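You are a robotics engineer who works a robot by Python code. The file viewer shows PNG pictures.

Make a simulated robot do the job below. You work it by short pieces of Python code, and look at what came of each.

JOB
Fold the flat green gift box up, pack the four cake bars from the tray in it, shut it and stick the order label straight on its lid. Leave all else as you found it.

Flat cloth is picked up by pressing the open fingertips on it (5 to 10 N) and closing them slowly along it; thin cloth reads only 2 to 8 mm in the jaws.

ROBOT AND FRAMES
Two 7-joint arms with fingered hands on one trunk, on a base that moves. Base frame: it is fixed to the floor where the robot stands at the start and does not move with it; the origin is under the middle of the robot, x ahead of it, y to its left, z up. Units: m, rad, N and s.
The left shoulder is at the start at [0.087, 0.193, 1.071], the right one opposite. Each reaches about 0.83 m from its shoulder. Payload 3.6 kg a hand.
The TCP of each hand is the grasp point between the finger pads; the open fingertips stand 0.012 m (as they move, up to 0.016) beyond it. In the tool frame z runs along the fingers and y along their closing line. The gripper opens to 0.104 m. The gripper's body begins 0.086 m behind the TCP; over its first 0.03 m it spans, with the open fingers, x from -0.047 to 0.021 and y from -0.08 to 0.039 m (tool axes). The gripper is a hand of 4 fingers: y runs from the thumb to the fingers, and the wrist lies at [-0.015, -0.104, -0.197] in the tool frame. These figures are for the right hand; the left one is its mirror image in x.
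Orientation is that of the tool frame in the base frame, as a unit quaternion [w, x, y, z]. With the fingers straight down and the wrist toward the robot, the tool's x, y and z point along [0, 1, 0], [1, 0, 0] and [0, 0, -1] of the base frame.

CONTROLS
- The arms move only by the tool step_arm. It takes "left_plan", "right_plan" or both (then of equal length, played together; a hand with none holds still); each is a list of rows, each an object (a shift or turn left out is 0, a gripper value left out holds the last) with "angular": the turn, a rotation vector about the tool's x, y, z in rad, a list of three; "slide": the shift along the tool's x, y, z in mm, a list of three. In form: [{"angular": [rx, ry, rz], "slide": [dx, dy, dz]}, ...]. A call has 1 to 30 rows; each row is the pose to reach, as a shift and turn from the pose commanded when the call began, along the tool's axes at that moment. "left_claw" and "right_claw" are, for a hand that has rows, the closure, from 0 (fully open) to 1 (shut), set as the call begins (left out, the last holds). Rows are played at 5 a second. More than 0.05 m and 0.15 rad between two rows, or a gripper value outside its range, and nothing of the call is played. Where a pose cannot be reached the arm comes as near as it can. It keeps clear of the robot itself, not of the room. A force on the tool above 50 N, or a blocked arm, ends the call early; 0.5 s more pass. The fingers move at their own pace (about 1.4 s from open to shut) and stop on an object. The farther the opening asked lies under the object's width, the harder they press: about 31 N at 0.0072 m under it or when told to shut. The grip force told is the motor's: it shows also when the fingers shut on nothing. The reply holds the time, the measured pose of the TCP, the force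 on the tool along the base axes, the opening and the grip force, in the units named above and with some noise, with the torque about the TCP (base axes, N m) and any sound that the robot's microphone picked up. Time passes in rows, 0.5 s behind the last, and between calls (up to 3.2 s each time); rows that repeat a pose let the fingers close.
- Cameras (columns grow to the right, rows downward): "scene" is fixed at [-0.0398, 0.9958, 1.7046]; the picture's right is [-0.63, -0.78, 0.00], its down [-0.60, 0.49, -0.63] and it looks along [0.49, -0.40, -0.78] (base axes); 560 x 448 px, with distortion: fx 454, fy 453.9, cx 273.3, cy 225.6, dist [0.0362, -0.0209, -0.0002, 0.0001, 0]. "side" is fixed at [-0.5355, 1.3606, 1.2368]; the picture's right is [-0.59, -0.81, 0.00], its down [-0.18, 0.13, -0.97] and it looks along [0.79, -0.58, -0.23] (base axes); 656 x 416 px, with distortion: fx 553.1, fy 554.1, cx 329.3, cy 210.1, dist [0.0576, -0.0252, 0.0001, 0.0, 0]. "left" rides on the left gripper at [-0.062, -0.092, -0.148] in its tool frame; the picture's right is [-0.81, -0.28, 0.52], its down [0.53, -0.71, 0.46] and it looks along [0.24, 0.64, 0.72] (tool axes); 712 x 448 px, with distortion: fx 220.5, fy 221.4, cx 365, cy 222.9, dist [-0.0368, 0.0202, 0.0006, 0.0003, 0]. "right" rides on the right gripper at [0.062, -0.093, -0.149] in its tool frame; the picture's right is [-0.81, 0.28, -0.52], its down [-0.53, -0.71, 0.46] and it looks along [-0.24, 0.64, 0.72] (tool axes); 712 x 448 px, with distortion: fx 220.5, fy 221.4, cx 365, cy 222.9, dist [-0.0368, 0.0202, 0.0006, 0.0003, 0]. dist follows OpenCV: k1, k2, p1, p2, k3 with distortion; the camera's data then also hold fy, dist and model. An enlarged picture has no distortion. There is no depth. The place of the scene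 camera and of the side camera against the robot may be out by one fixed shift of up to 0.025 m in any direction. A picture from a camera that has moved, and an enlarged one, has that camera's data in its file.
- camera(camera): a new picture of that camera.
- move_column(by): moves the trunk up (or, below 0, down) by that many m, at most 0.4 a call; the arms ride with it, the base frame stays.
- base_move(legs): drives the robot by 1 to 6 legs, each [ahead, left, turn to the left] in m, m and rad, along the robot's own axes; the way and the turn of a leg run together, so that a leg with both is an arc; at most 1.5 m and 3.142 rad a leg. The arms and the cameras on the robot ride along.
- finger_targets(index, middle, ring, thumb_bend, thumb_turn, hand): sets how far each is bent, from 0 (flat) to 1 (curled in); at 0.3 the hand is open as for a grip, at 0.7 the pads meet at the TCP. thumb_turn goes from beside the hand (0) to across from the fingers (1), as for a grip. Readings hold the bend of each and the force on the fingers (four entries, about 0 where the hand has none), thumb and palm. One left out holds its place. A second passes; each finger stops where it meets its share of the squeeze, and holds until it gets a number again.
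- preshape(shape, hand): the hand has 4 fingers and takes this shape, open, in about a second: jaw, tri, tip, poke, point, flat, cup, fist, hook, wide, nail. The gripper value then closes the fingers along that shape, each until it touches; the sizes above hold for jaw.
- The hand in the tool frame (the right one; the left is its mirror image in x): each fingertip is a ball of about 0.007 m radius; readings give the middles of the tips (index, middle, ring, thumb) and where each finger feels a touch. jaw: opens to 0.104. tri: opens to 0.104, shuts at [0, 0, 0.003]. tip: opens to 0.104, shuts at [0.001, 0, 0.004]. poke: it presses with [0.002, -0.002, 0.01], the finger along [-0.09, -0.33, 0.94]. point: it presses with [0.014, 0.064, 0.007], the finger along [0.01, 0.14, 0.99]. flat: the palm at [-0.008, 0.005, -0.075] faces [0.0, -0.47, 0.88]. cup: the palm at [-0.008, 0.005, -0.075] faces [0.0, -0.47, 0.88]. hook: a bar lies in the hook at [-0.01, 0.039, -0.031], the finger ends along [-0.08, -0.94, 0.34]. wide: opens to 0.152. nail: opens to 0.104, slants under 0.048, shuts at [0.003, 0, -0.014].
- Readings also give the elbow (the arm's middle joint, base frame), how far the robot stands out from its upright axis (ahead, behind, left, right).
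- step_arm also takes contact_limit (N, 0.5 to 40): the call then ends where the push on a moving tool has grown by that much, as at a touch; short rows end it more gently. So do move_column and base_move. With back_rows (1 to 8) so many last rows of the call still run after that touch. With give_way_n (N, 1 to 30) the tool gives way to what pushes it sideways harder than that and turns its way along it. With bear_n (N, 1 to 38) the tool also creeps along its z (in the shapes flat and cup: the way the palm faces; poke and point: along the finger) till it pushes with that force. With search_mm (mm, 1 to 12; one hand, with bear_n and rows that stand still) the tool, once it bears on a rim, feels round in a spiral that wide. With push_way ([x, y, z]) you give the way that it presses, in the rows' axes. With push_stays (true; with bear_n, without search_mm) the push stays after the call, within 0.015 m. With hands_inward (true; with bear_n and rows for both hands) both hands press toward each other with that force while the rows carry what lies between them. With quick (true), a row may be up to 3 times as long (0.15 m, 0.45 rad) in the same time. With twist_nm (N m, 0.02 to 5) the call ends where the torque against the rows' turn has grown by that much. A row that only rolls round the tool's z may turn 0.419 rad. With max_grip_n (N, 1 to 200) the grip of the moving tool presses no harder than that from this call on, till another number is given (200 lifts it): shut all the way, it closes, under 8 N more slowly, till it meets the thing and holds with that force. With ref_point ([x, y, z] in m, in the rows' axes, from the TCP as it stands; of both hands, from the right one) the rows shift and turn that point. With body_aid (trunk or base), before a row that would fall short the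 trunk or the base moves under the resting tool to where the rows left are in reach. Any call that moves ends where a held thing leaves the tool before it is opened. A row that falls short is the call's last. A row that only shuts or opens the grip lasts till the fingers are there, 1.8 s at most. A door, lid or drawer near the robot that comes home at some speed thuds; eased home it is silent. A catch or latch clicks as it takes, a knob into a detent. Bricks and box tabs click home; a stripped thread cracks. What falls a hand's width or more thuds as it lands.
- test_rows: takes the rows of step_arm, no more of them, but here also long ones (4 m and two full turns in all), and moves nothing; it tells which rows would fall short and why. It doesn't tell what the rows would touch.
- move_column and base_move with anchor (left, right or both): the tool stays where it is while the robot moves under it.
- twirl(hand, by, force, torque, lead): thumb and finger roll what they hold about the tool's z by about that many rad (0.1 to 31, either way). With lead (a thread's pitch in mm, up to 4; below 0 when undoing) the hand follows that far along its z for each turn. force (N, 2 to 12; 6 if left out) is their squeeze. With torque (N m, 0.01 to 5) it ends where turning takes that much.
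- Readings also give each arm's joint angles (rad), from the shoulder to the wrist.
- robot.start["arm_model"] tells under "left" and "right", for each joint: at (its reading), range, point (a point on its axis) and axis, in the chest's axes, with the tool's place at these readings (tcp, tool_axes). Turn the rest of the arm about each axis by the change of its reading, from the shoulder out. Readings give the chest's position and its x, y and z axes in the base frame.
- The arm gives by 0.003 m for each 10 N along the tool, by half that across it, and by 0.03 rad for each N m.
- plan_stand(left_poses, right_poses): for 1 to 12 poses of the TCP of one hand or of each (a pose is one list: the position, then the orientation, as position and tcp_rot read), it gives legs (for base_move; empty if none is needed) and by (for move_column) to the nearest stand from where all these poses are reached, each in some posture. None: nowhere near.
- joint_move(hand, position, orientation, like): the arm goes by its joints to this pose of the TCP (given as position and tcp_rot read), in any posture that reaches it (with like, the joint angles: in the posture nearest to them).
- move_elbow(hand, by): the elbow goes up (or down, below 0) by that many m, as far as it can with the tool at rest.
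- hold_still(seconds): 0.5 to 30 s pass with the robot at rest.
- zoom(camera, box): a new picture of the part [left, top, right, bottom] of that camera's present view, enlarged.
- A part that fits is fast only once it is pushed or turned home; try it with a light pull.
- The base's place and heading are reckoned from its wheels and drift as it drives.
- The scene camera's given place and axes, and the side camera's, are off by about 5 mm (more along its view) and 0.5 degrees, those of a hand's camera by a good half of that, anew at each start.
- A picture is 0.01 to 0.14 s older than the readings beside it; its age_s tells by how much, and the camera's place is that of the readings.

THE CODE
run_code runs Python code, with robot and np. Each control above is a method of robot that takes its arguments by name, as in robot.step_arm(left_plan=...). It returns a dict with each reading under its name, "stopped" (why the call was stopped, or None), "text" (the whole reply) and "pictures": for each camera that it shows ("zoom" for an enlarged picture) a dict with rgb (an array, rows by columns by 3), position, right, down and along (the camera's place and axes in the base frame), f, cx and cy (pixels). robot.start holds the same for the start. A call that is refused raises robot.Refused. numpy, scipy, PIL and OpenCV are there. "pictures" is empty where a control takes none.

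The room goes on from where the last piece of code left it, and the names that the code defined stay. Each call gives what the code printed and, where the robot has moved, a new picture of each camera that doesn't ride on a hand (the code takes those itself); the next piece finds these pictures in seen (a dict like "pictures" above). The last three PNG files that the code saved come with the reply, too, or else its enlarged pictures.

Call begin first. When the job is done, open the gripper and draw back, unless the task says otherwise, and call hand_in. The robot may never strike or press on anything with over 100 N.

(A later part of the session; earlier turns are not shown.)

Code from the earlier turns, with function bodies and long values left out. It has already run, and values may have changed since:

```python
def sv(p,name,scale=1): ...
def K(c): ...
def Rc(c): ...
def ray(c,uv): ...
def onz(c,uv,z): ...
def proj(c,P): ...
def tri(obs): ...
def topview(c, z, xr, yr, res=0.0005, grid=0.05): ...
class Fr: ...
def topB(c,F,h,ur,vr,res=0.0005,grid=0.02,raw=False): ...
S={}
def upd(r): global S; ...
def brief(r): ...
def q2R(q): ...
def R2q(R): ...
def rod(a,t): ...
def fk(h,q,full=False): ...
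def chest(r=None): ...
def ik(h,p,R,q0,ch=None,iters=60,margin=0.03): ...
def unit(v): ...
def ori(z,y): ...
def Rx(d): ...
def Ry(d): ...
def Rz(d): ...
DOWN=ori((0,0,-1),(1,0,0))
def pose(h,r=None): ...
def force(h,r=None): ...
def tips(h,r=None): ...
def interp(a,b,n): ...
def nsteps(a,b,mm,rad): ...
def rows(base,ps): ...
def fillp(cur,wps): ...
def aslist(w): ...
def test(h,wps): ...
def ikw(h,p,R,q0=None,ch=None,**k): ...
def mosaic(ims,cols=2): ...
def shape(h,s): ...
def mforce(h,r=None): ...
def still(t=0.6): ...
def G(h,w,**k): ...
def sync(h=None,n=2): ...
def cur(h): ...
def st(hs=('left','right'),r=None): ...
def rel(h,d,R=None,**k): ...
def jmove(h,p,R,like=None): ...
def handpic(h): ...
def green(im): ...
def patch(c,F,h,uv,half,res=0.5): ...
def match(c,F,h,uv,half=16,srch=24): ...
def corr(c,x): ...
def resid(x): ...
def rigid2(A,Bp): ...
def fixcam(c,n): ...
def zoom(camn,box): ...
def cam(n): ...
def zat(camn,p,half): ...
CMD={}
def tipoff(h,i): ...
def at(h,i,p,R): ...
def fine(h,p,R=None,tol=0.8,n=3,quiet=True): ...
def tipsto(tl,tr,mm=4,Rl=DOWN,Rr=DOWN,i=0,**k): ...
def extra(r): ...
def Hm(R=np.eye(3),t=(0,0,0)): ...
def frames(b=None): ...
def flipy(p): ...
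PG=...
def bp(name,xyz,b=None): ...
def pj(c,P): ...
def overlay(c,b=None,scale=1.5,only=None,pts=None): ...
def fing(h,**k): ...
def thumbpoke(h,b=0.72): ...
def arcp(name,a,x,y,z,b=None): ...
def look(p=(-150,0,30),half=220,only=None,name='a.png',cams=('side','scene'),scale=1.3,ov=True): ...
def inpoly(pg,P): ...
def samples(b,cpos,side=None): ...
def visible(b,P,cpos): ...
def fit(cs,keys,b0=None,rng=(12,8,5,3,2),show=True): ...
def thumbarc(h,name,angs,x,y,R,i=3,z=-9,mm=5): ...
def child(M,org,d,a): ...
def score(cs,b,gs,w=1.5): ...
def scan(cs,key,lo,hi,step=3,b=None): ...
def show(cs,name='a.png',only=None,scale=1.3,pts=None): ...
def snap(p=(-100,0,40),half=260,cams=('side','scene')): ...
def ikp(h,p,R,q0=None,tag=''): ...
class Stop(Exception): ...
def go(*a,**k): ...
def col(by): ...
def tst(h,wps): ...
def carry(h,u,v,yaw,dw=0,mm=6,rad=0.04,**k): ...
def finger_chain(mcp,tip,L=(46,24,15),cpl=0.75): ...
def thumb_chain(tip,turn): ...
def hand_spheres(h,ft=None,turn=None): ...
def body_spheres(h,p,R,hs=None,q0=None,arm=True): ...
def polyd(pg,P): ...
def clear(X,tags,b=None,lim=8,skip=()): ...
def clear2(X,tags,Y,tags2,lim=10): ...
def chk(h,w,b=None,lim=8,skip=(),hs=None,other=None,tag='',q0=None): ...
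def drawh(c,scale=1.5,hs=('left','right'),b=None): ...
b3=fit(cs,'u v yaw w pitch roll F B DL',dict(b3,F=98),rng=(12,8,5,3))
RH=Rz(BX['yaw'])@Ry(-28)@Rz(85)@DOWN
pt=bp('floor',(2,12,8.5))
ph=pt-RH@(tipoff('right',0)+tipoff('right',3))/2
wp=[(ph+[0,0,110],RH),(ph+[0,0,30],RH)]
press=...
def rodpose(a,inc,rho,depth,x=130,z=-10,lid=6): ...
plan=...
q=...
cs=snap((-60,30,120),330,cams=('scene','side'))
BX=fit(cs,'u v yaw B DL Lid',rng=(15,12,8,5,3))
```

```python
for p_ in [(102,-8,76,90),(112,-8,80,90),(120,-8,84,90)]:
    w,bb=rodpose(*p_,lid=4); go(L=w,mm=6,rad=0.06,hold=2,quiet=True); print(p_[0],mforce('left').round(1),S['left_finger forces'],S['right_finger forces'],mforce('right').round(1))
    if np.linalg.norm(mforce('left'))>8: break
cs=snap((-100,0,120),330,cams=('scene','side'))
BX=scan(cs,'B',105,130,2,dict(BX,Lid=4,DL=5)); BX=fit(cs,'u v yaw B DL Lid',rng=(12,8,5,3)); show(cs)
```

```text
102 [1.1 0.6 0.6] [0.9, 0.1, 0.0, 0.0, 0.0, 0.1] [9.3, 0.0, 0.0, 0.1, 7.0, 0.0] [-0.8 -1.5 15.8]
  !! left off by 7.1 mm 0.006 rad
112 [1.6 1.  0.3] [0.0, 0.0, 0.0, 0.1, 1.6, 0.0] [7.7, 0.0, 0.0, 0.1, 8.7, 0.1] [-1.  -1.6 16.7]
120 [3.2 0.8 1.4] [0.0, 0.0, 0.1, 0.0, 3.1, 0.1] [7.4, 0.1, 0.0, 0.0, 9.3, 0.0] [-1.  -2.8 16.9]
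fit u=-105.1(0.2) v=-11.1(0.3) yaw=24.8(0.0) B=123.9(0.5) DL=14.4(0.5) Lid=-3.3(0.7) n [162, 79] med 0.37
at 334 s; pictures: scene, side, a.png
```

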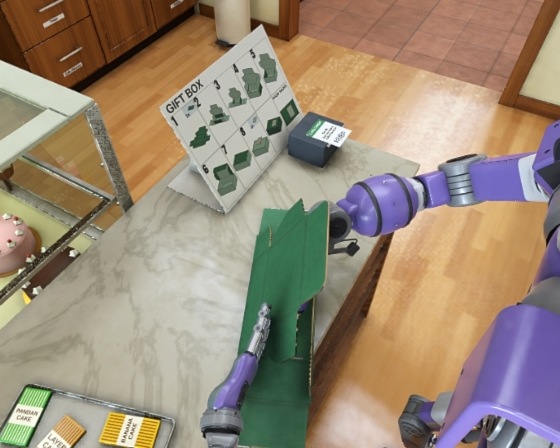

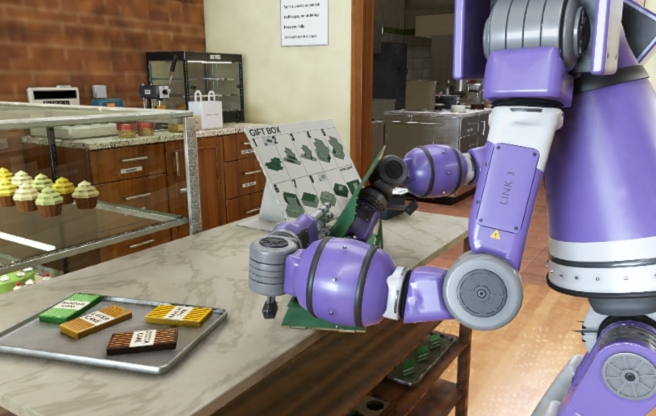

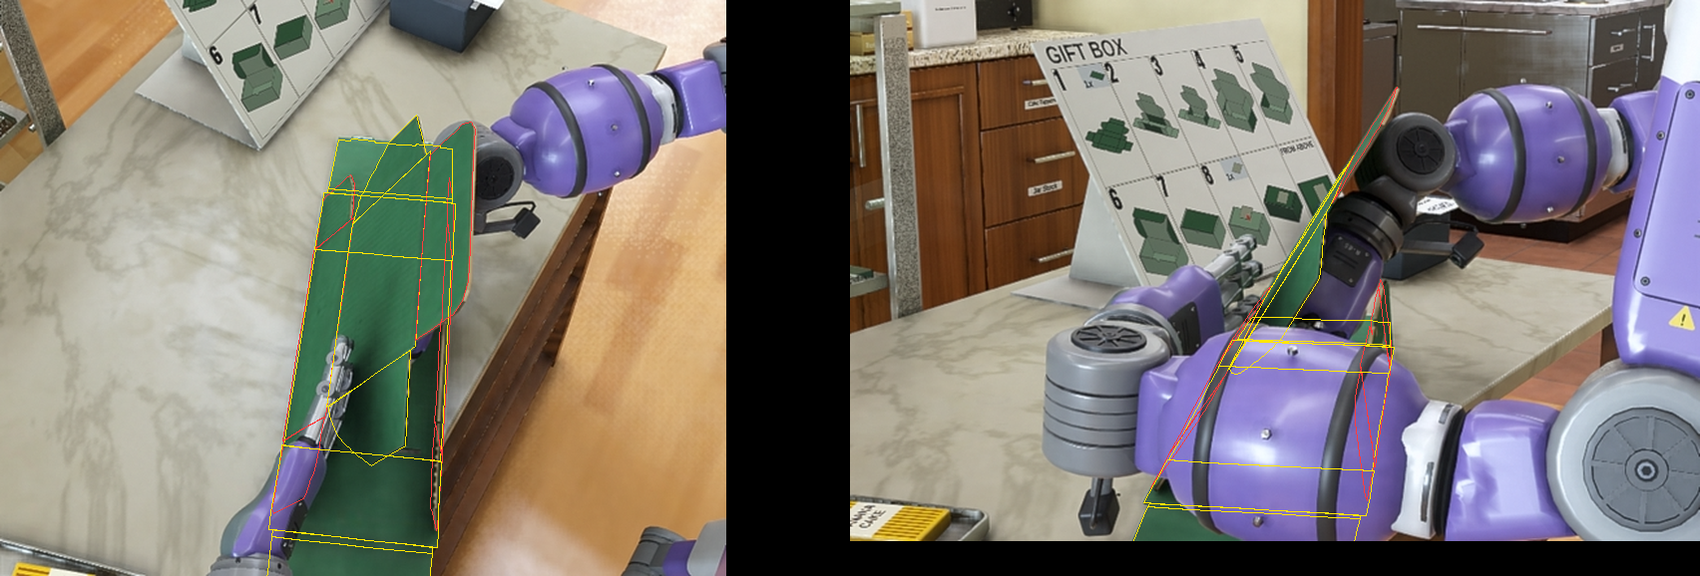

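```python
still(3)
go(L=[rodpose(*p_,lid=4)[0] for p_ in [(112,-8,80,90),(102,-8,76,90),(92,-8,72,90),(80,-4,66,95)]],mm=6,rad=0.06,hold=2); print(S['left_finger forces'])
cs=snap((-80,0,120),330,cams=('scene','side'))
BX=scan(cs,'B',80,115,2,dict(BX,Lid=0,DL=0)); BX=fit(cs,'u v yaw B DL Lid',rng=(12,8,5,3)); show(cs)
```

```text
L p[  5.5 198.3  99.8] z[ 0.88 -0.39 -0.26] y[-0.3  -0.9   0.31] F[-0.2 -0.2  0.3] op 96.0 g 0.0 ff[0.1, 0.0, 0.0, 0.1, 0.0, 0.1] q[ 0.48  0.28  0.24  1.32  1.76 -1.31 -2.69]
[0.1, 0.0, 0.0, 0.1, 0.0, 0.1]
fit u=-105.2(0.2) v=-10.9(0.3) yaw=25.0(0.1) B=96.3(0.3) DL=3.7(0.7) Lid=-0.7(0.5) n [73, 166] med 0.51
at 343 s; pictures: scene, side, a.png
```

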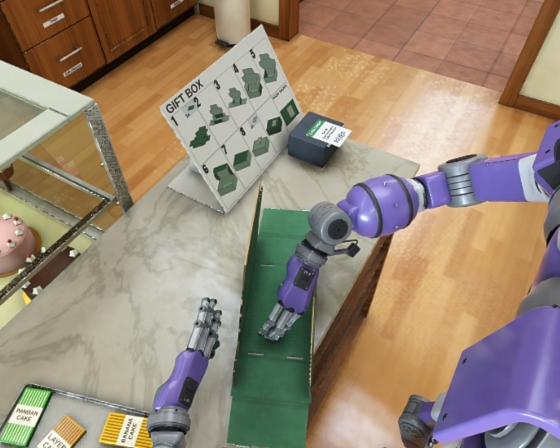

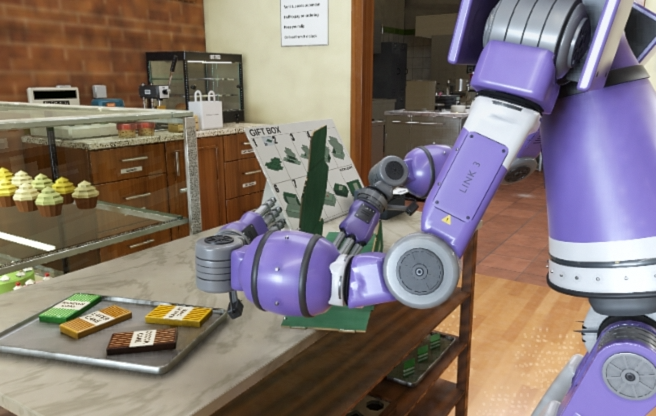

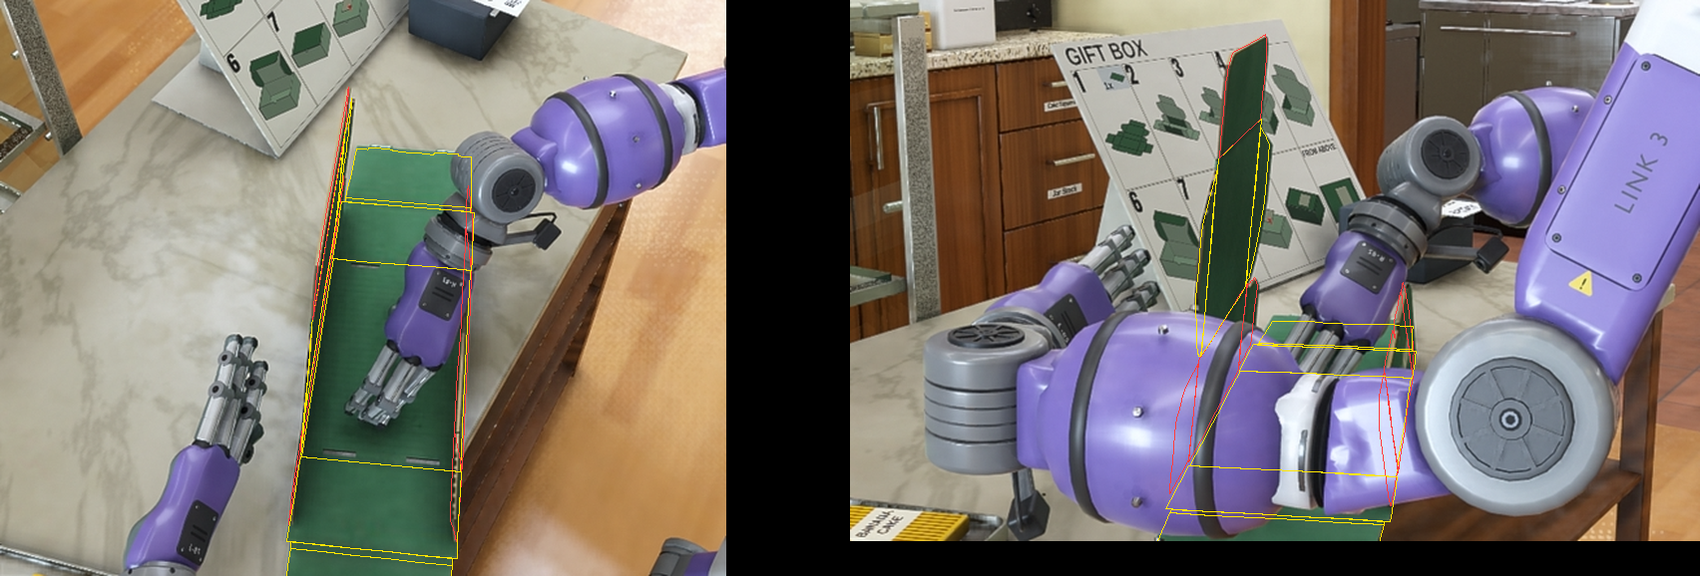

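```python
BX.update(DL=0,Lid=0)
def BR(): return Rz(BX['yaw'])
def bpt(u,v,w): return BR()@np.array([u,v,0.])+[BX['u'],BX['v'],w]
def path_ok(h,wps,bs=None,lim=4,skip=(),n=3,verbose=False):
    "clearance along a path; returns worst clearances"
    hs=hand_spheres(h); o='left' if h=='right' else 'right'; Y,t2,_=body_spheres(o,*pose(o)); worst={}; a=cur(h); q=None
    for k,w in enumerate(fillp(a,aslist(wps))):
        b=bs[k] if isinstance(bs,list) else bs
        for x in interp(a,w,n):
            X,tags,q=body_spheres(h,x[0],x[1],hs,q); c=clear(X,tags,b,lim,skip); c.update(clear2(X,tags,Y,t2,lim))
            for kk,vv in c.items():
                if kk not in worst or vv[0]<worst[kk][0]: worst[kk]=vv+(k,)
        a=w
    if worst: print('  near:',worst)
    return not worst
def safe(h,wps,lim=4,skip=(),**k):
    wps=aslist(wps)
    if not (path_ok(h,wps,lim=lim,skip=skip)&tst(h,wps)): raise Stop('path')
    return G(h,wps,**k)
p,R=cur('left'); RI=BR()@Rz(-75)@DOWN
safe('left',[(p+BR()@[15,70,50],R),(bpt(60,300,150),Rz(BX['yaw'])@Ry(-20)@Rz(-80)@Ry(-20)@DOWN),(bpt(40,290,130),RI)],mm=20)
fing('left',index=0,middle=1,ring=1); fing('left',thumb_turn=0.9,thumb_bend=0.9); print(S['left_fingertips'],S['left_bend'])
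sv(mosaic([zat('side',pose('left')[0]+[0,0,60],160),zat('scene',pose('left')[0]+[0,0,60],160)]),'a.png')
def earpose(h,name,a,R,x=56,y=42,z=-9,b=None):
    bb=dict(b or BX); bb[name]=a; s=1 if PG[name][0,1]>0 else -1
    return at(h,0,bp(name,(x,s*y,z),bb),R),bb
for yw in (-60,-75,-90):
    print(yw)
    for a in (-10,30,60,90,118):
        w,bb=earpose('left','BL',a,BR()@Rz(yw)@DOWN,b=dict(BX,B=92)); chk('left',w,bb,lim=10,tag=str(a))
```

```text
!! left off by 6.6 mm 0.008 rad
L p[-192.5  264.8  124.9] z[ 0.    0.01 -1.  ] y[ 0.64 -0.77 -0.01] F[-0.6 -0.6  0.4] op 96.0 g 0.0 ff[0.1, 0.0, 0.0, 0.1, 0.0, 0.1] q[ 0.06  0.8   0.26  2.22  1.24 -1.42 -0.5 ]
[[-0.0111, 0.096, -0.0244], [0.0103, -0.0181, -0.01], [0.0229, -0.0237, -0.0318], [-0.0442, 0.0279, -0.0294]] [0.0, 0.79, 0.86, 0.99, 0.62]
-60
-10 l [-163.  240.   21.]  {'BL': (-8.0, 'index2')}
30 l [-198.  224.   20.]  {'BL': (-0.2, 'index2')}
60 l [-213.  199.   19.]  {'BL': (0.5, 'index3')}
90 l [-213.  169.   19.]  {'FL': (4.3, 'thumb2'), 'BL': (0.5, 'index3')}
118 l [-200.  145.   19.]  {'FL': (4.7, 'thumb2'), 'BL': (0.5, 'index3'), 'other': (4.0, 'index3', 'ring2')}
-75
-10 l [-144.  257.   21.]  {'BL': (-5.2, 'index2')}
30 l [-179.  241.   20.]  {'BL': (0.5, 'index3')}
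60 l [-194.  215.   19.]  {'BL': (0.5, 'index3')}
90 l [-194.  186.   19.]  {'BL': (0.5, 'index3')}
118 l [-181.  162.   19.]  {'BL': (0.5, 'index3'), 'other': (4.0, 'index3', 'ring2')}
-90
-10 l [-121.  268.   21.]  {'BL': (-2.1, 'index2')}
30 l [-156.  252.   20.]  {'BL': (0.5, 'index3')}
60 l [-171.  226.   19.]  {'BL': (0.5, 'index3')}
90 l [-172.  197.   19.]  {'BL': (0.5, 'index3')}
118 l [-159.  173.   19.]  {'BL': (0.5, 'index3'), 'DL': (8.1, 'palm'), 'other': (4.0, 'index3', 'ring2')}
at 352 s; pictures: scene, side, a.png
```

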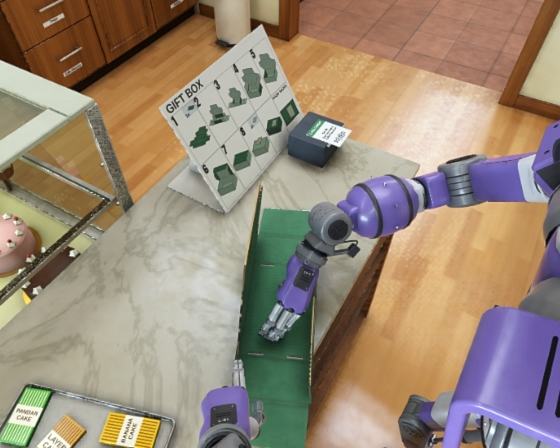

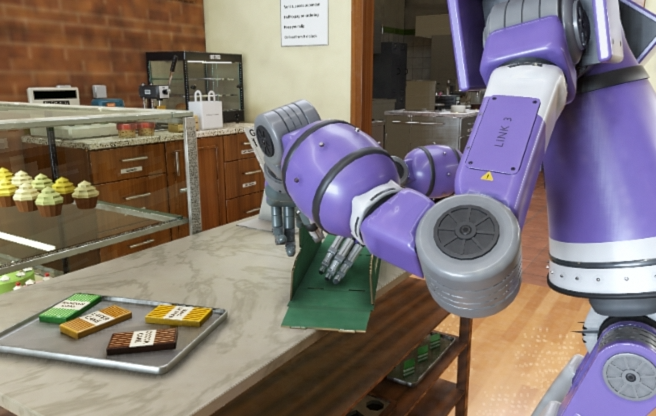

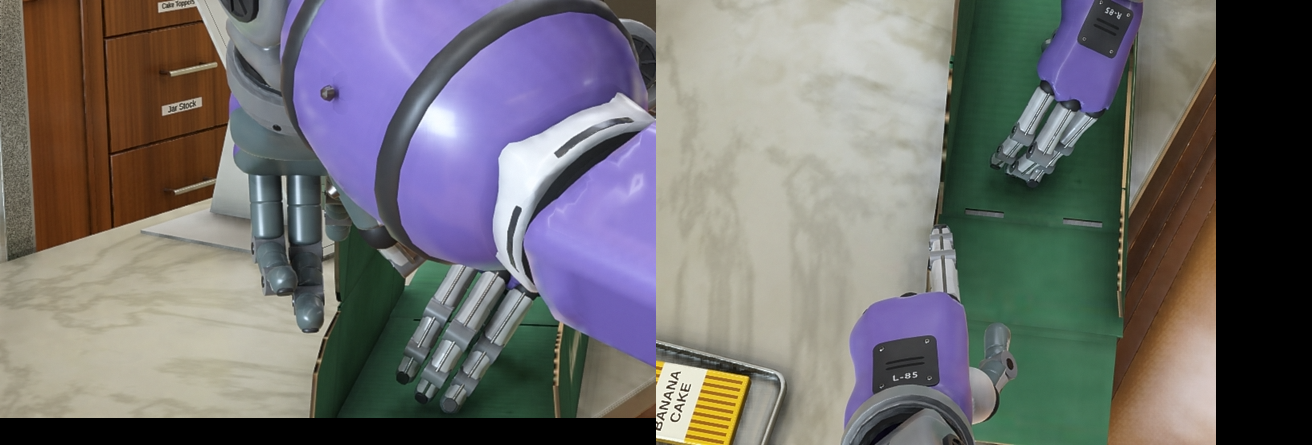

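```python
sync(); print(S['left_fingertips'],S['left_bend'])
p,R=pose('right'); CMD['right']=(p,R)
go(R=[(p+[0,0,10],R),(p+[0,0,10]+BR()@[0,-25,0],R)],mm=8,quiet=True)
press('right',14,hold=8); print(tips('right').round(1))
cs=snap((-100,50,60),250,cams=('scene','side','left')); BX=fit(cs,'u v yaw B F BL FL',rng=(8,5,3))
RI=BR()@Rz(-78)@DOWN
for a in (-25,0,30,60,90,118):
    w,bb=earpose('left','BL',a,RI,b=dict(BX,B=96 if a<30 else 92),x=58); chk('left',w,bb,lim=10,tag=str(a))
show(cs[2:],scale=1.3)
```

```text
[[-0.0111, 0.096, -0.0244], [0.0103, -0.0071, -0.0566], [0.0252, -0.0092, -0.0626], [-0.0151, 0.0246, -0.0177]] [0.0, 1.0, 1.0, 0.94, 0.9]
R p[-101.   -16.4   13.4] z[ 0.44  0.19 -0.88] y[-0.35  0.94  0.02] F[-4.5  2.2 12.4] op 90.1 g 0.0 ff[0.1, 0.0, 0.0, 0.1, 13.5, 0.1] q[ 0.86  0.6  -1.03  1.69  1.29 -0.86 -1.41]
[[-125.    36.     9.2]
 [-111.1   43.    16.3]
 [ -98.5   47.7   28.1]
 [ -81.5  -67.3   11.7]]
fit u=-104.5(0.2) v=-10.9(0.2) yaw=25.1(0.0) B=96.0(0.1) F=94.9(0.5) BL=3.3(0.4) FL=1.8(0.5) n [39, 135, 191] med 0.61
-25 l [-127.  259.   24.]  {'BL': (-6.4, 'index2')}
0 l [-152.  258.   21.]  {'BL': (-1.4, 'index2')}
30 l [-176.  245.   20.]  {'BL': (0.5, 'index3')}
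60 l [-191.  218.   19.]  {'BL': (0.5, 'index3')}
90 l [-191.  188.   19.]  {'BL': (0.5, 'index3')}
118 l [-178.  163.   19.]  {'BL': (0.5, 'index3')}
at 359 s; pictures: scene, side, a.png
```

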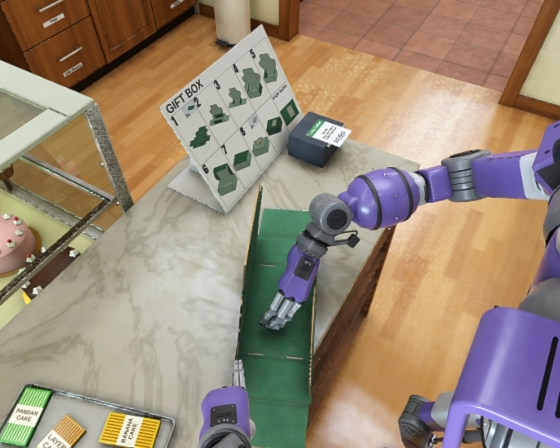

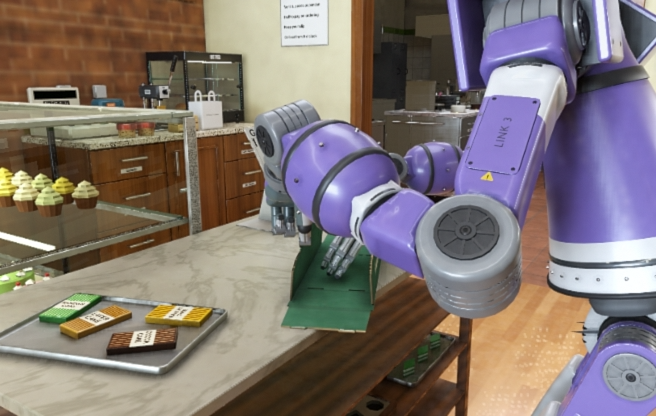

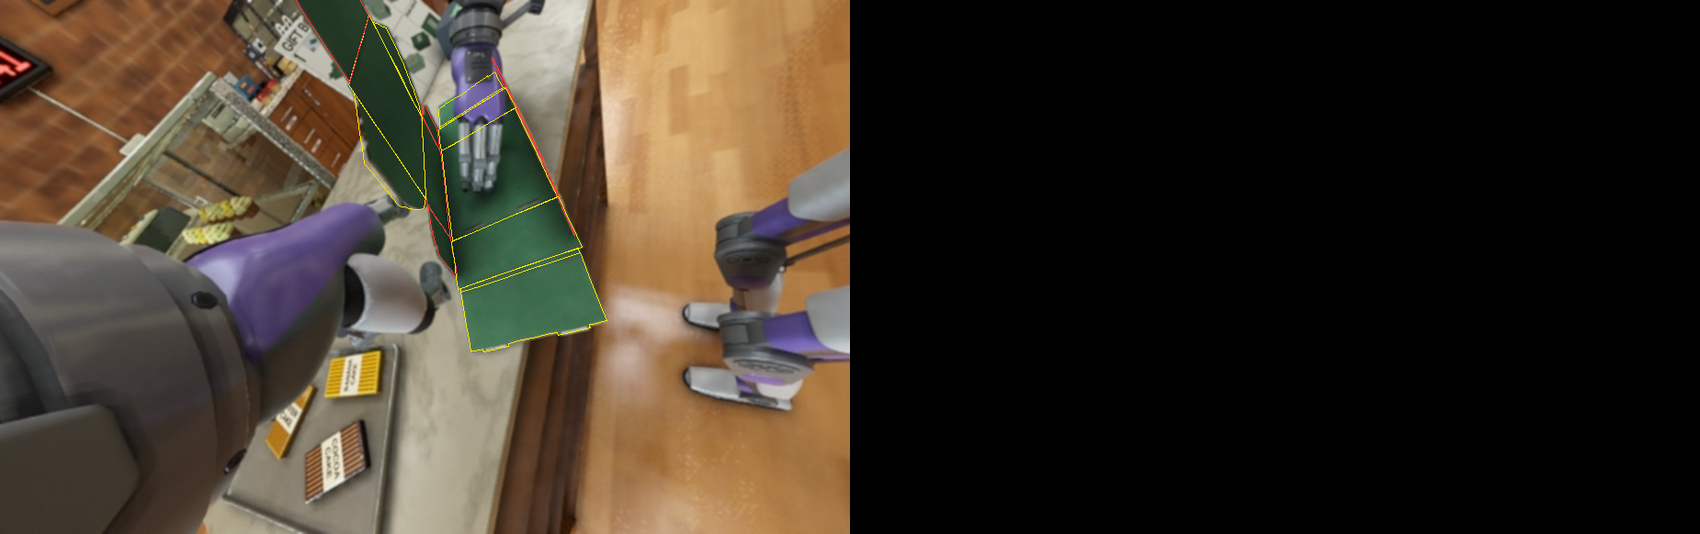

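```python
def balance(h,n=16,it=4):
    for k in range(it):
        ff=S[h+'_finger forces']; f=sum(ff[:3]); t=ff[4]
        if min(f,t)>0.3*n: break
        p,R=pose(h); CMD[h]=(p,R); a=np.clip((t-f)/n,-1,1)*0.9
        G(h,(p,R@Rx(a)),quiet=True); press_(h,n,hold=5,quiet=True)
    print('hold',S[h+'_finger forces'],tips(h)[[0,1,3]].round(1).tolist())
def press_(h,n,d=(0,0,-1),hold=8,stay=True,quiet=False):
    R=cur(h)[1]; return G(h,(None,None),hold=hold,bear_n=n,push_stays=stay,push_way=[float(x) for x in R.T@unit(d)],quiet=quiet)
balance('right')
BX.update(BL=0,FL=0)
w0=earpose('left','BL',0,RI,x=58,z=-24)[0]
safe('left',[(w0[0]+BR()@[0,45,60],RI),(w0[0]+BR()@[0,45,5],RI),w0],mm=15,hold=1); fine('left',*w0)
def eararc(h,name,angs,R,b=None,flim=6,**k):
    for a in angs:
        w,bb=earpose(h,name,a,R,b=b,**k); G(h,w,mm=5,hold=2,quiet=True); o='left' if h=='right' else 'right'
        print(a,mforce(h).round(1),S[h+'_finger forces'],S[o+'_finger forces'])
        if np.linalg.norm(mforce(h))>flim: raise Stop('force')
eararc('left','BL',(15,35,55,75,95),RI,b=dict(BX,B=93),x=58)
cs=snap((-120,100,50),200,cams=('scene','left')); BX=scan(cs,'BL',70,110); BX=fit(cs,'u v yaw B F BL',rng=(8,5,3)); show(cs)
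```

```text
hold [7.1, 0.0, 0.0, 0.0, 9.3, 0.0] [[-122.4, 37.6, 8.7], [-109.6, 45.4, 16.3], [-79.2, -65.5, 11.5]]
L p[-137.   264.9   24.4] z[-0. -0. -1.] y[ 0.6 -0.8 -0. ] F[-0.7  0.7 -0.3] op 56.5 g 0.0 ff[0.0, 0.1, 0.1, 0.0, 0.0, 0.0] q[ 0.23  0.68  0.01  1.83  1.14 -1.28 -0.78]
15 [ 0.8  0.2 -0.3] [0.7, 0.0, 0.1, 0.0, 0.1, 0.0] [8.5, 0.1, 0.0, 0.0, 8.3, 0.0]
35 [ 3.9  8.7 -0.8] [9.1, 0.0, 0.0, 0.0, 0.1, 0.0] [12.8, 0.0, 0.0, 0.0, 4.7, 0.0]
Traceback (most recent call last):
  File "code54", line 20, in <module>
    eararc('left','BL',(15,35,55,75,95),RI,b=dict(BX,B=93),x=58)
    ~~~~~~^^^^^^^^^^^^^^^^^^^^^^^^^^^^^^^^^^^^^^^^^^^^^^^^^^^^^^
  File "code54", line 19, in eararc
    if np.linalg.norm(mforce(h))>flim: raise Stop('force')
                                       ^^^^^^^^^^^^^^^^^^^
Stop: force
at 372 s; pictures: scene, side
```

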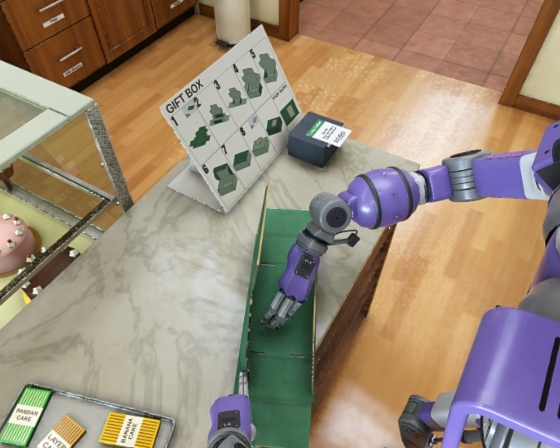

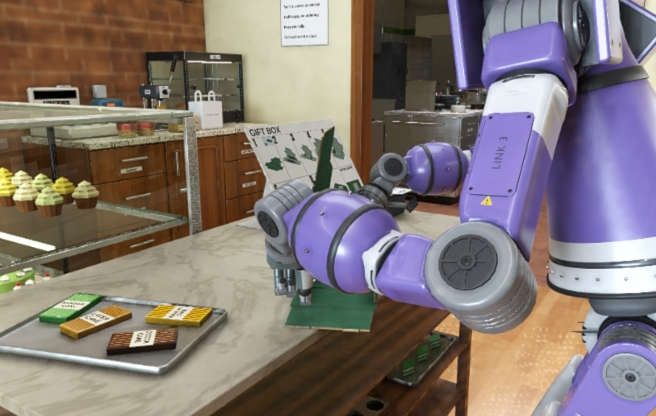

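```python
cs=snap((-110,150,30),110,cams=('scene','left','side'))
b=fit(cs,'u v yaw B BL',dict(BX,BL=10,B=100,yaw=27),rng=(12,8,5,3))
z=zat('left',(-110,150,20),90)
M=mosaic([overlay(cs[0],b,scale=1.3),overlay(z,b,scale=1.3,only=[])]); sv(M,'a.png')
eararc('left','BL',(20,5,-10),RI,b=dict(BX,B=93),x=58,flim=12)
cs=snap((-110,100,50),200,cams=('scene','left')); BX=fit(cs,'u v yaw B F BL',dict(b,B=96,BL=0),rng=(12,8,5,3)); show(cs,'b.png')
```

```text
fit u=-104.1(0.2) v=-14.4(0.3) yaw=26.5(0.1) B=101.0(0.1) BL=5.0(0.6) n [39, 142, 28] med 0.71
20 [ 0.3 -0.1  0.2] [0.4, 0.0, 0.0, 0.0, 0.0, 0.1] [8.7, 0.0, 0.1, 0.0, 7.4, 0.1]
5 [-0.  -0.3 -0.1] [0.0, 0.0, 0.1, 0.0, 0.1, 0.0] [9.0, 0.1, 0.0, 0.0, 6.9, 0.1]
-10 [0.1 0.2 0. ] [0.1, 0.1, 0.0, 0.0, 0.0, 0.1] [9.2, 0.1, 0.0, 0.1, 6.8, 0.0]
fit u=-105.7(0.2) v=-14.5(0.4) yaw=26.1(0.1) B=97.9(0.2) F=96.6(0.2) BL=7.0(0.4) n [58, 140] med 0.63
at 381 s; pictures: scene, side, a.png, b.png
```

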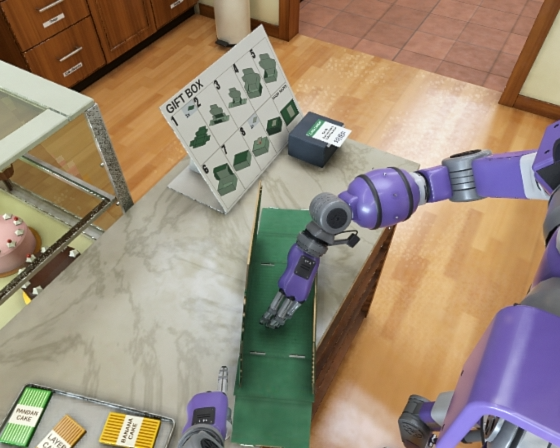

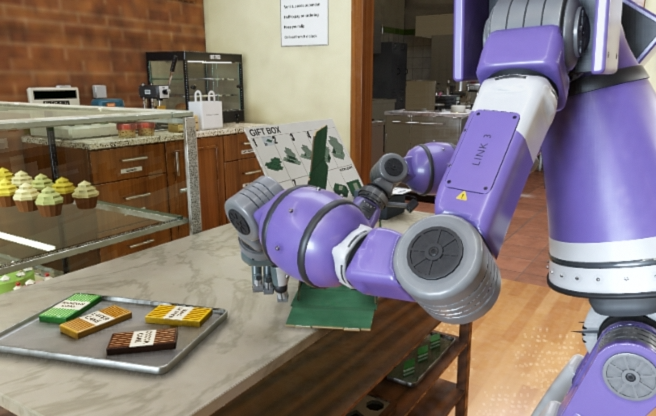

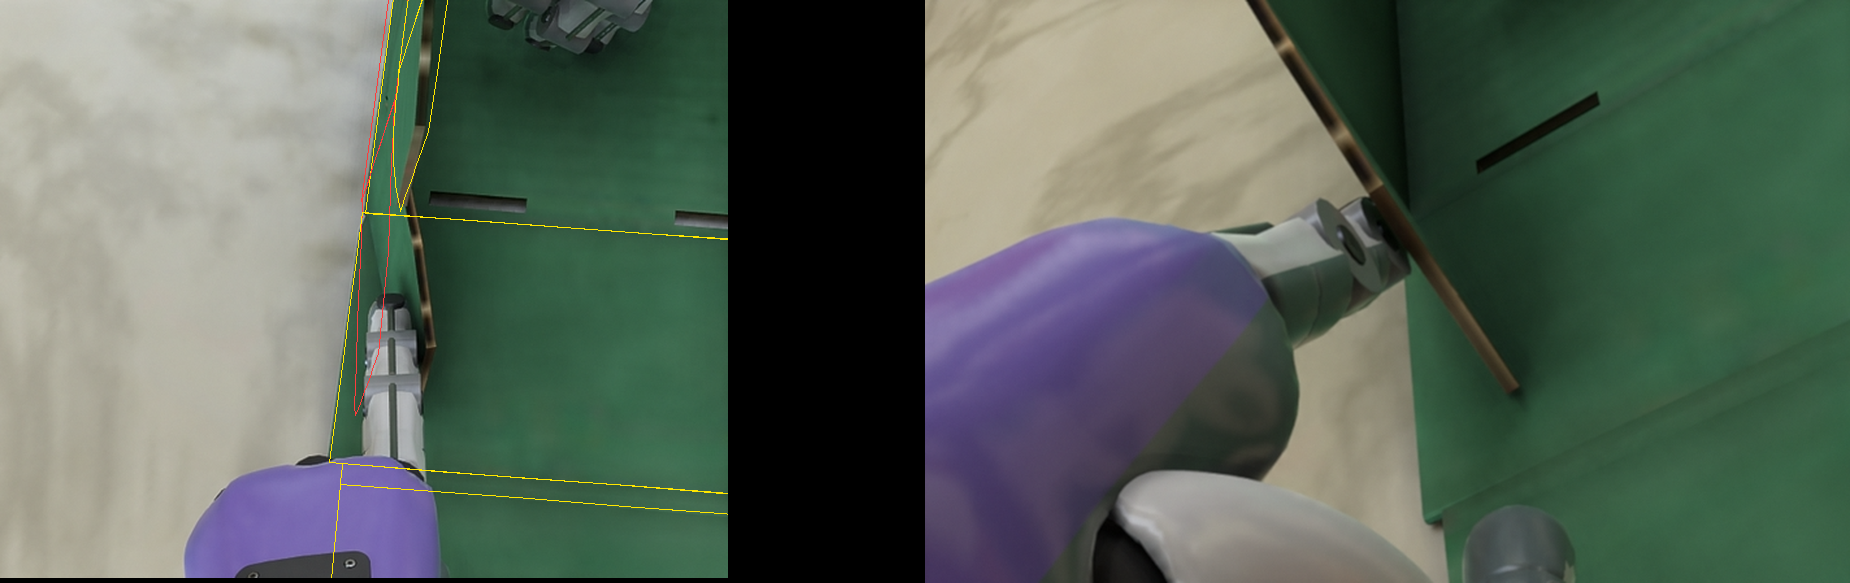

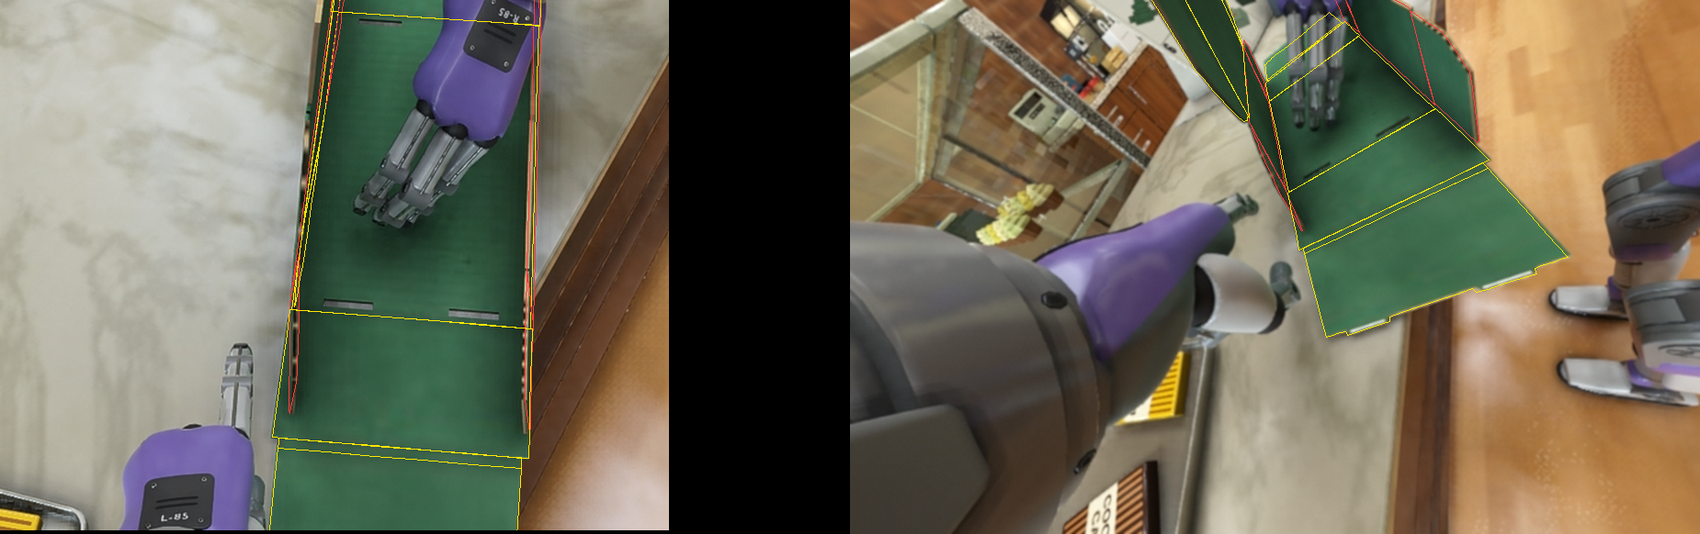

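```python
BX.update(B=96,BL=3,F=97)
RI=BR()@Rz(-80)@Ry(14)@DOWN
for a in (0,30,60,90,118):
    w,bb=earpose('left','BL',a,RI,b=dict(BX,B=96 if a<30 else 92),x=58,y=13); chk('left',w,bb,lim=8,tag=str(a))
w0=earpose('left','BL',0,RI,x=58,y=13,z=-20)[0]
safe('left',[w0],mm=8,rad=0.06,hold=1,lim=3); fine('left',*w0)
eararc('left','BL',(12,24,36,50,65,80,95),RI,b=dict(BX,B=94),x=58,y=13,flim=5)
cs=snap((-120,100,50),200,cams=('scene','left')); BX=scan(cs,'BL',70,110); BX=fit(cs,'u v yaw B F BL',rng=(8,5,3)); show(cs)
```

```text
0 l [-156.  262.   16.]  {'BL': (-0.5, 'index2')}
30 l [-181.  247.   14.]  {'BL': (0.5, 'index3'), 'SL': (5.3, 'index3')}
60 l [-196.  220.   13.]  {'counter': (7.4, 'index3'), 'BL': (0.5, 'index3'), 'SL': (4.4, 'index3')}
90 l [-195.  190.   13.]  {'counter': (7.0, 'index3'), 'floor': (6.3, 'index3'), 'BL': (0.5, 'index3'), 'SL': (4.0, 'index3')}
118 l [-181.  165.   13.]  {'counter': (7.0, 'index3'), 'floor': (4.0, 'index3'), 'BL': (0.5, 'index3')}
L p[-146.4  266.3   16. ] z[-0.15  0.2  -0.97] y[ 0.57 -0.79 -0.25] F[-0.3  0.6  0.2] op 57.1 g 0.1 ff[0.1, 0.0, 0.0, 0.1, 0.0, 0.1] q[ 0.36  0.71 -0.17  1.84  0.96 -1.43 -0.62]
12 [0.2 0.1 0.2] [0.4, 0.0, 0.0, 0.1, 0.0, 0.1] [9.1, 0.0, 0.0, 0.0, 6.7, 0.0]
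24 [0.9 0.4 0.1] [0.6, 0.0, 0.1, 0.0, 0.1, 0.1] [9.3, 0.2, 0.0, 0.0, 6.8, 0.0]
36 [0.3 0.8 0.2] [0.5, 0.1, 0.0, 0.0, 0.0, 0.0] [9.0, 0.0, 0.0, 0.0, 6.8, 0.0]
50 [-0.   0.5  0.2] [0.7, 0.0, 0.1, 0.1, 0.0, 0.0] [8.7, 0.0, 0.0, 0.1, 6.8, 0.0]
65 [-0.1  1.1  0.2] [0.8, 0.0, 0.0, 0.1, 0.1, 0.0] [9.3, 0.1, 0.1, 0.0, 6.5, 0.0]
80 [-1.6  0.3  3.1] [1.2, 0.0, 0.1, 0.0, 0.0, 0.0] [9.6, 0.0, 0.0, 0.0, 6.6, 0.1]
95 [0.5 1.  1.9] [0.0, 0.0, 0.0, 0.1, 0.0, 0.0] [9.1, 0.1, 0.0, 0.0, 6.6, 0.0]
fit u=-104.3(0.3) v=-12.7(0.3) yaw=26.7(0.1) B=93.6(0.4) F=97.2(0.9) BL=101.2(1.0) n [41, 94] med 0.52
at 399 s; pictures: scene, side, a.png
```

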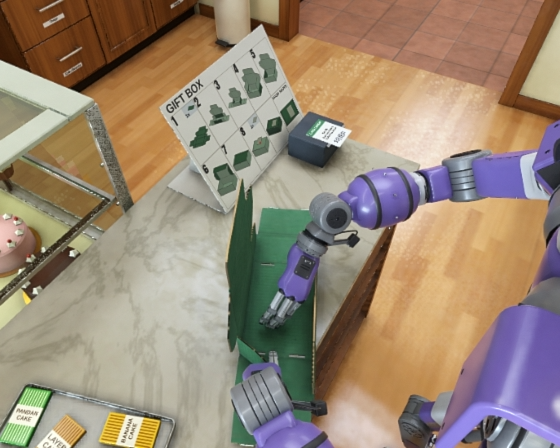

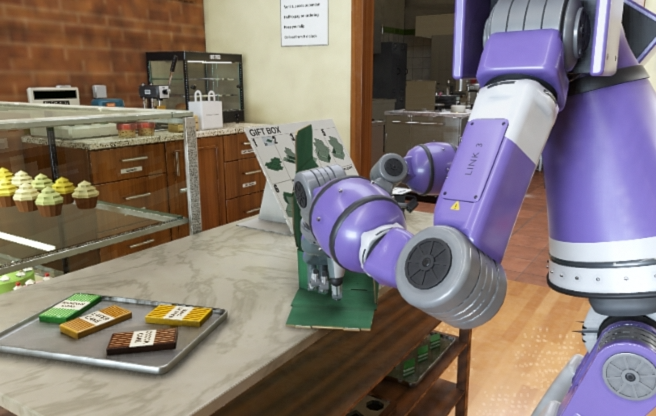

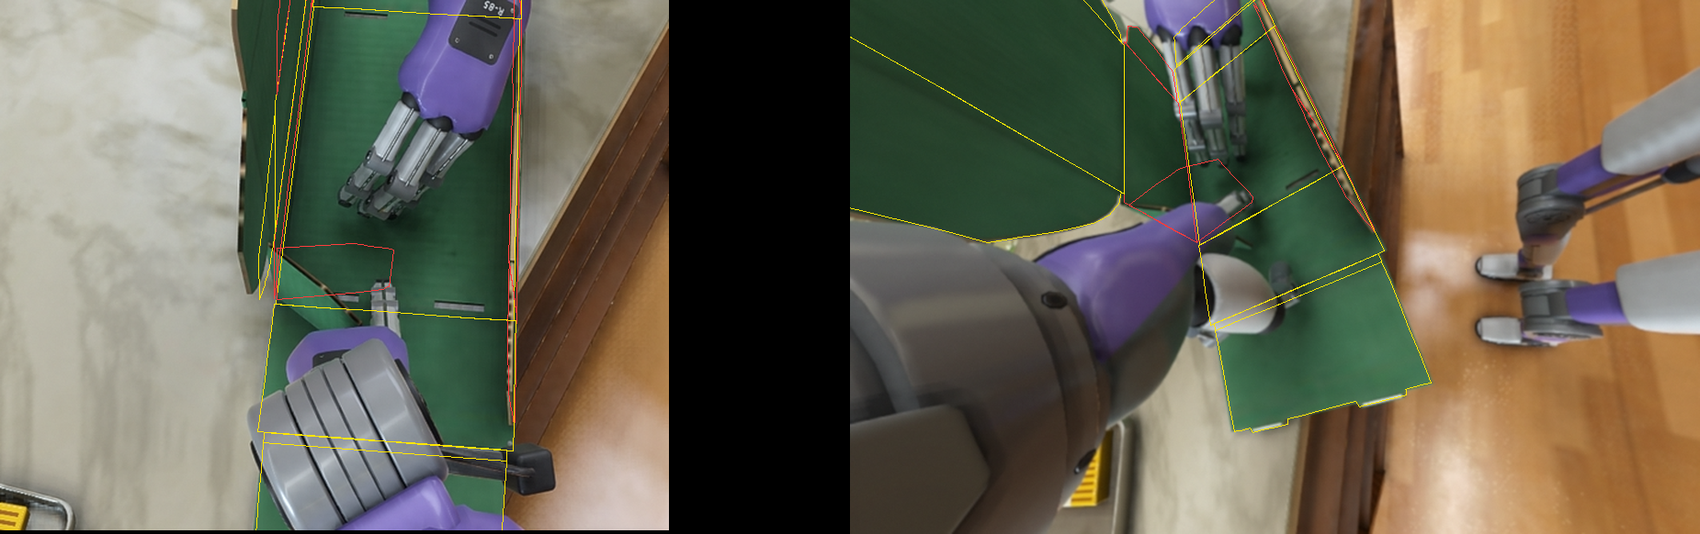

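```python
print(tips('left').round(1), (tips('left')-[BX['u'],BX['v'],0])@BR(), S.get('left_touch'))
CMD['left']=pose('left'); p,R=cur('left')
go(L=[(p+BR()@[-14,5,4],R),(p+BR()@[-22,45,10],R),(p+BR()@[-15,100,50],R)],mm=6,hold=1)
cs=snap((-120,100,50),200,cams=('scene','left','side')); BX.update(B=92); BX=scan(cs,'BL',30,80); BX=scan(cs,'B',84,100,1); BX=fit(cs,'u v yaw B F BL Lid DL FL',rng=(8,5,3)); show(cs[:2])
```

```text
[[-146.2   87.    18.6]
 [-187.4  182.    66.9]
 [-174.1  192.1   72.8]
 [-193.9  150.6   21.1]] [[  7.27170665 107.85453135  18.62736712]
 [ 13.1182365  211.28640366  66.91645366]
 [ 29.44252205 214.32685395  72.78444851]
 [ -6.83779235 186.1196383   21.10629285]] None
L p[-256.1  263.5   60.1] z[-0.14  0.19 -0.97] y[ 0.57 -0.79 -0.24] F[0.5 0.5 0.7] op 57.3 g 0.1 ff[0.1, 0.0, 0.0, 0.0, 0.0, 0.1] q[-0.09  0.84  0.12  2.29  1.03 -1.43 -0.48]
fit u=-106.0(0.2) v=-14.0(0.2) yaw=25.9(0.1) B=88.6(0.3) F=94.7(0.3) BL=58.0(0.3) Lid=0.7(0.4) DL=5.2(0.4) FL=-0.5(0.5) n [94, 154, 104] med 0.41
at 406 s; pictures: scene, side, a.png
```

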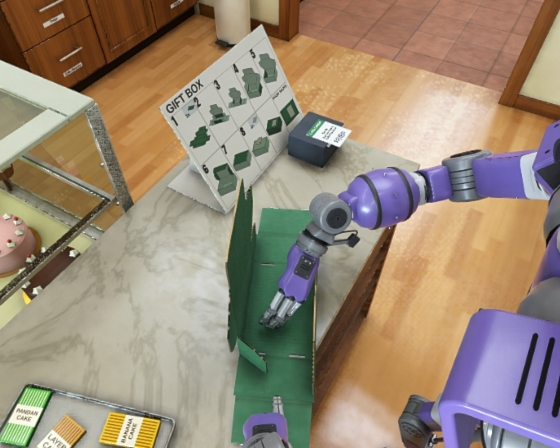

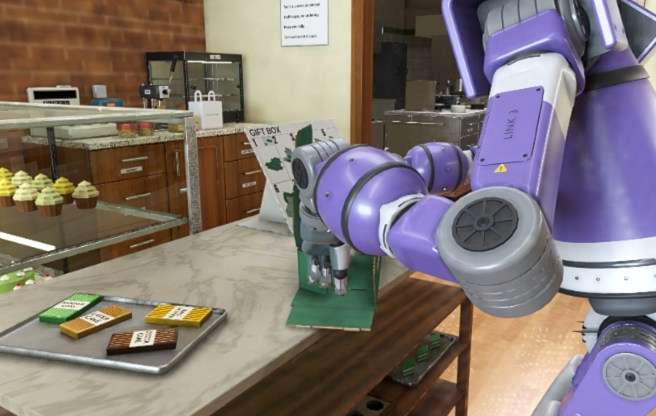

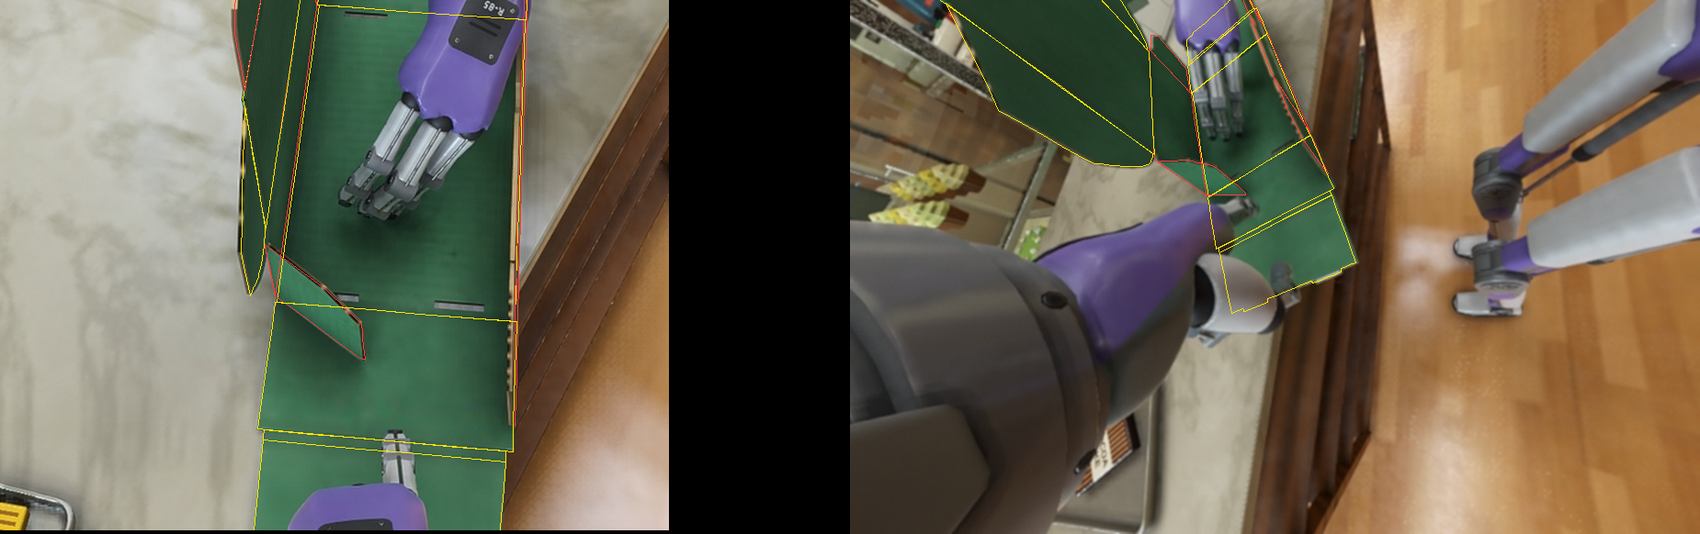

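```python
def cl(h,w,**k):
    "one closed-loop step: relative to the measured pose"
    CMD[h]=pose(h); k.setdefault('quiet',True); k.setdefault('hold',2); return G(h,w,**k)
def tb(h,i=None):
    t=(tips(h)-[BX['u'],BX['v'],0])@BR(); return (t if i is None else t[i]).round(1)
def eararc(h,name,angs,R,b=None,flim=6,**k):
    for a in angs:
        w,bb=earpose(h,name,a,R,b=b,**k); cl(h,w,mm=5); o='left' if h=='right' else 'right'
        print(a,tb(h,0),'err',(pose(h)[0]-w[0]).round(1),mforce(h).round(1),S[h+'_finger forces'],S[o+'_finger forces'][0],S[o+'_finger forces'][4])
        if np.linalg.norm(mforce(h))>flim: raise Stop('force')
BX.update(DL=0,Lid=0)
RI=BR()@Rz(-78)@Ry(8)@DOWN
for a in (60,90,118):
    w,bb=earpose('left','BL',a,RI,b=dict(BX,B=90),x=46,y=22); chk('left',w,bb,lim=8,tag=str(a))
w0=earpose('left','BL',58,RI,x=46,y=22,z=-24)[0]
safe('left',[(w0[0]+BR()@[0,40,15],RI),w0],mm=10,rad=0.06,hold=1,lim=3); fine('left',*w0)
eararc('left','BL',(70,85,100,110,118),RI,b=dict(BX,B=90),x=46,y=22,flim=6)
cs=snap((-120,100,50),200,cams=('scene','left')); BX=scan(cs,'BL',100,130); BX=fit(cs,'B BL',rng=(8,5,3)); show(cs)
```

```text
60 l [-183.  217.   13.]  {'BL': (0.5, 'index3')}
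90 l [-184.  192.   13.]  {'BL': (0.5, 'index3')}
118 l [-174.  172.   13.]  {'BL': (0.5, 'index3')}
L p[-181.3  233.2   13.9] z[-0.09  0.11 -0.99] y[ 0.61 -0.78 -0.14] F[0.5 0.5 0.3] op 57.3 g 0.0 ff[0.1, 0.0, 0.0, 0.0, 0.0, 0.1] q[ 0.18  0.69 -0.1   2.01  0.94 -1.32 -0.55]
70 [ 36.2 140.   21.9] err [1.  0.3 0.7] [-0.3  0.5 -0.1] [0.2, 0.0, 0.0, 0.1, 0.0, 0.0] 9.3 6.5
85 [ 29.5 114.5  34.3] err [-0.1  0.3 -0.8] [-0.2  0.9 -0.1] [1.0, 0.0, 0.0, 0.0, 0.0, 0.1] 9.4 6.4
100 [ 28. 121.  16.] err [0.8 1.9 0.9] [-0.2  0.7 -0.3] [0.7, 0.0, 0.0, 0.1, 0.0, 0.1] 9.5 6.4
110 [22.9 94.4 34.7] err [-0.5 -1.8  0.4] [-1.1  0.9 -0.2] [0.8, 0.1, 0.0, 0.1, 0.1, 0.0] 9.3 6.2
118 [23.3 96.3 26.9] err [-1.7  0.8 -1.4] [-0.6  0.8  0.3] [0.8, 0.1, 0.0, 0.0, 0.0, 0.0] 9.1 6.4
fit B=85.1(0.2) BL=122.0(0.8) n [71, 166] med 0.87
at 419 s; pictures: scene, side, a.png
```

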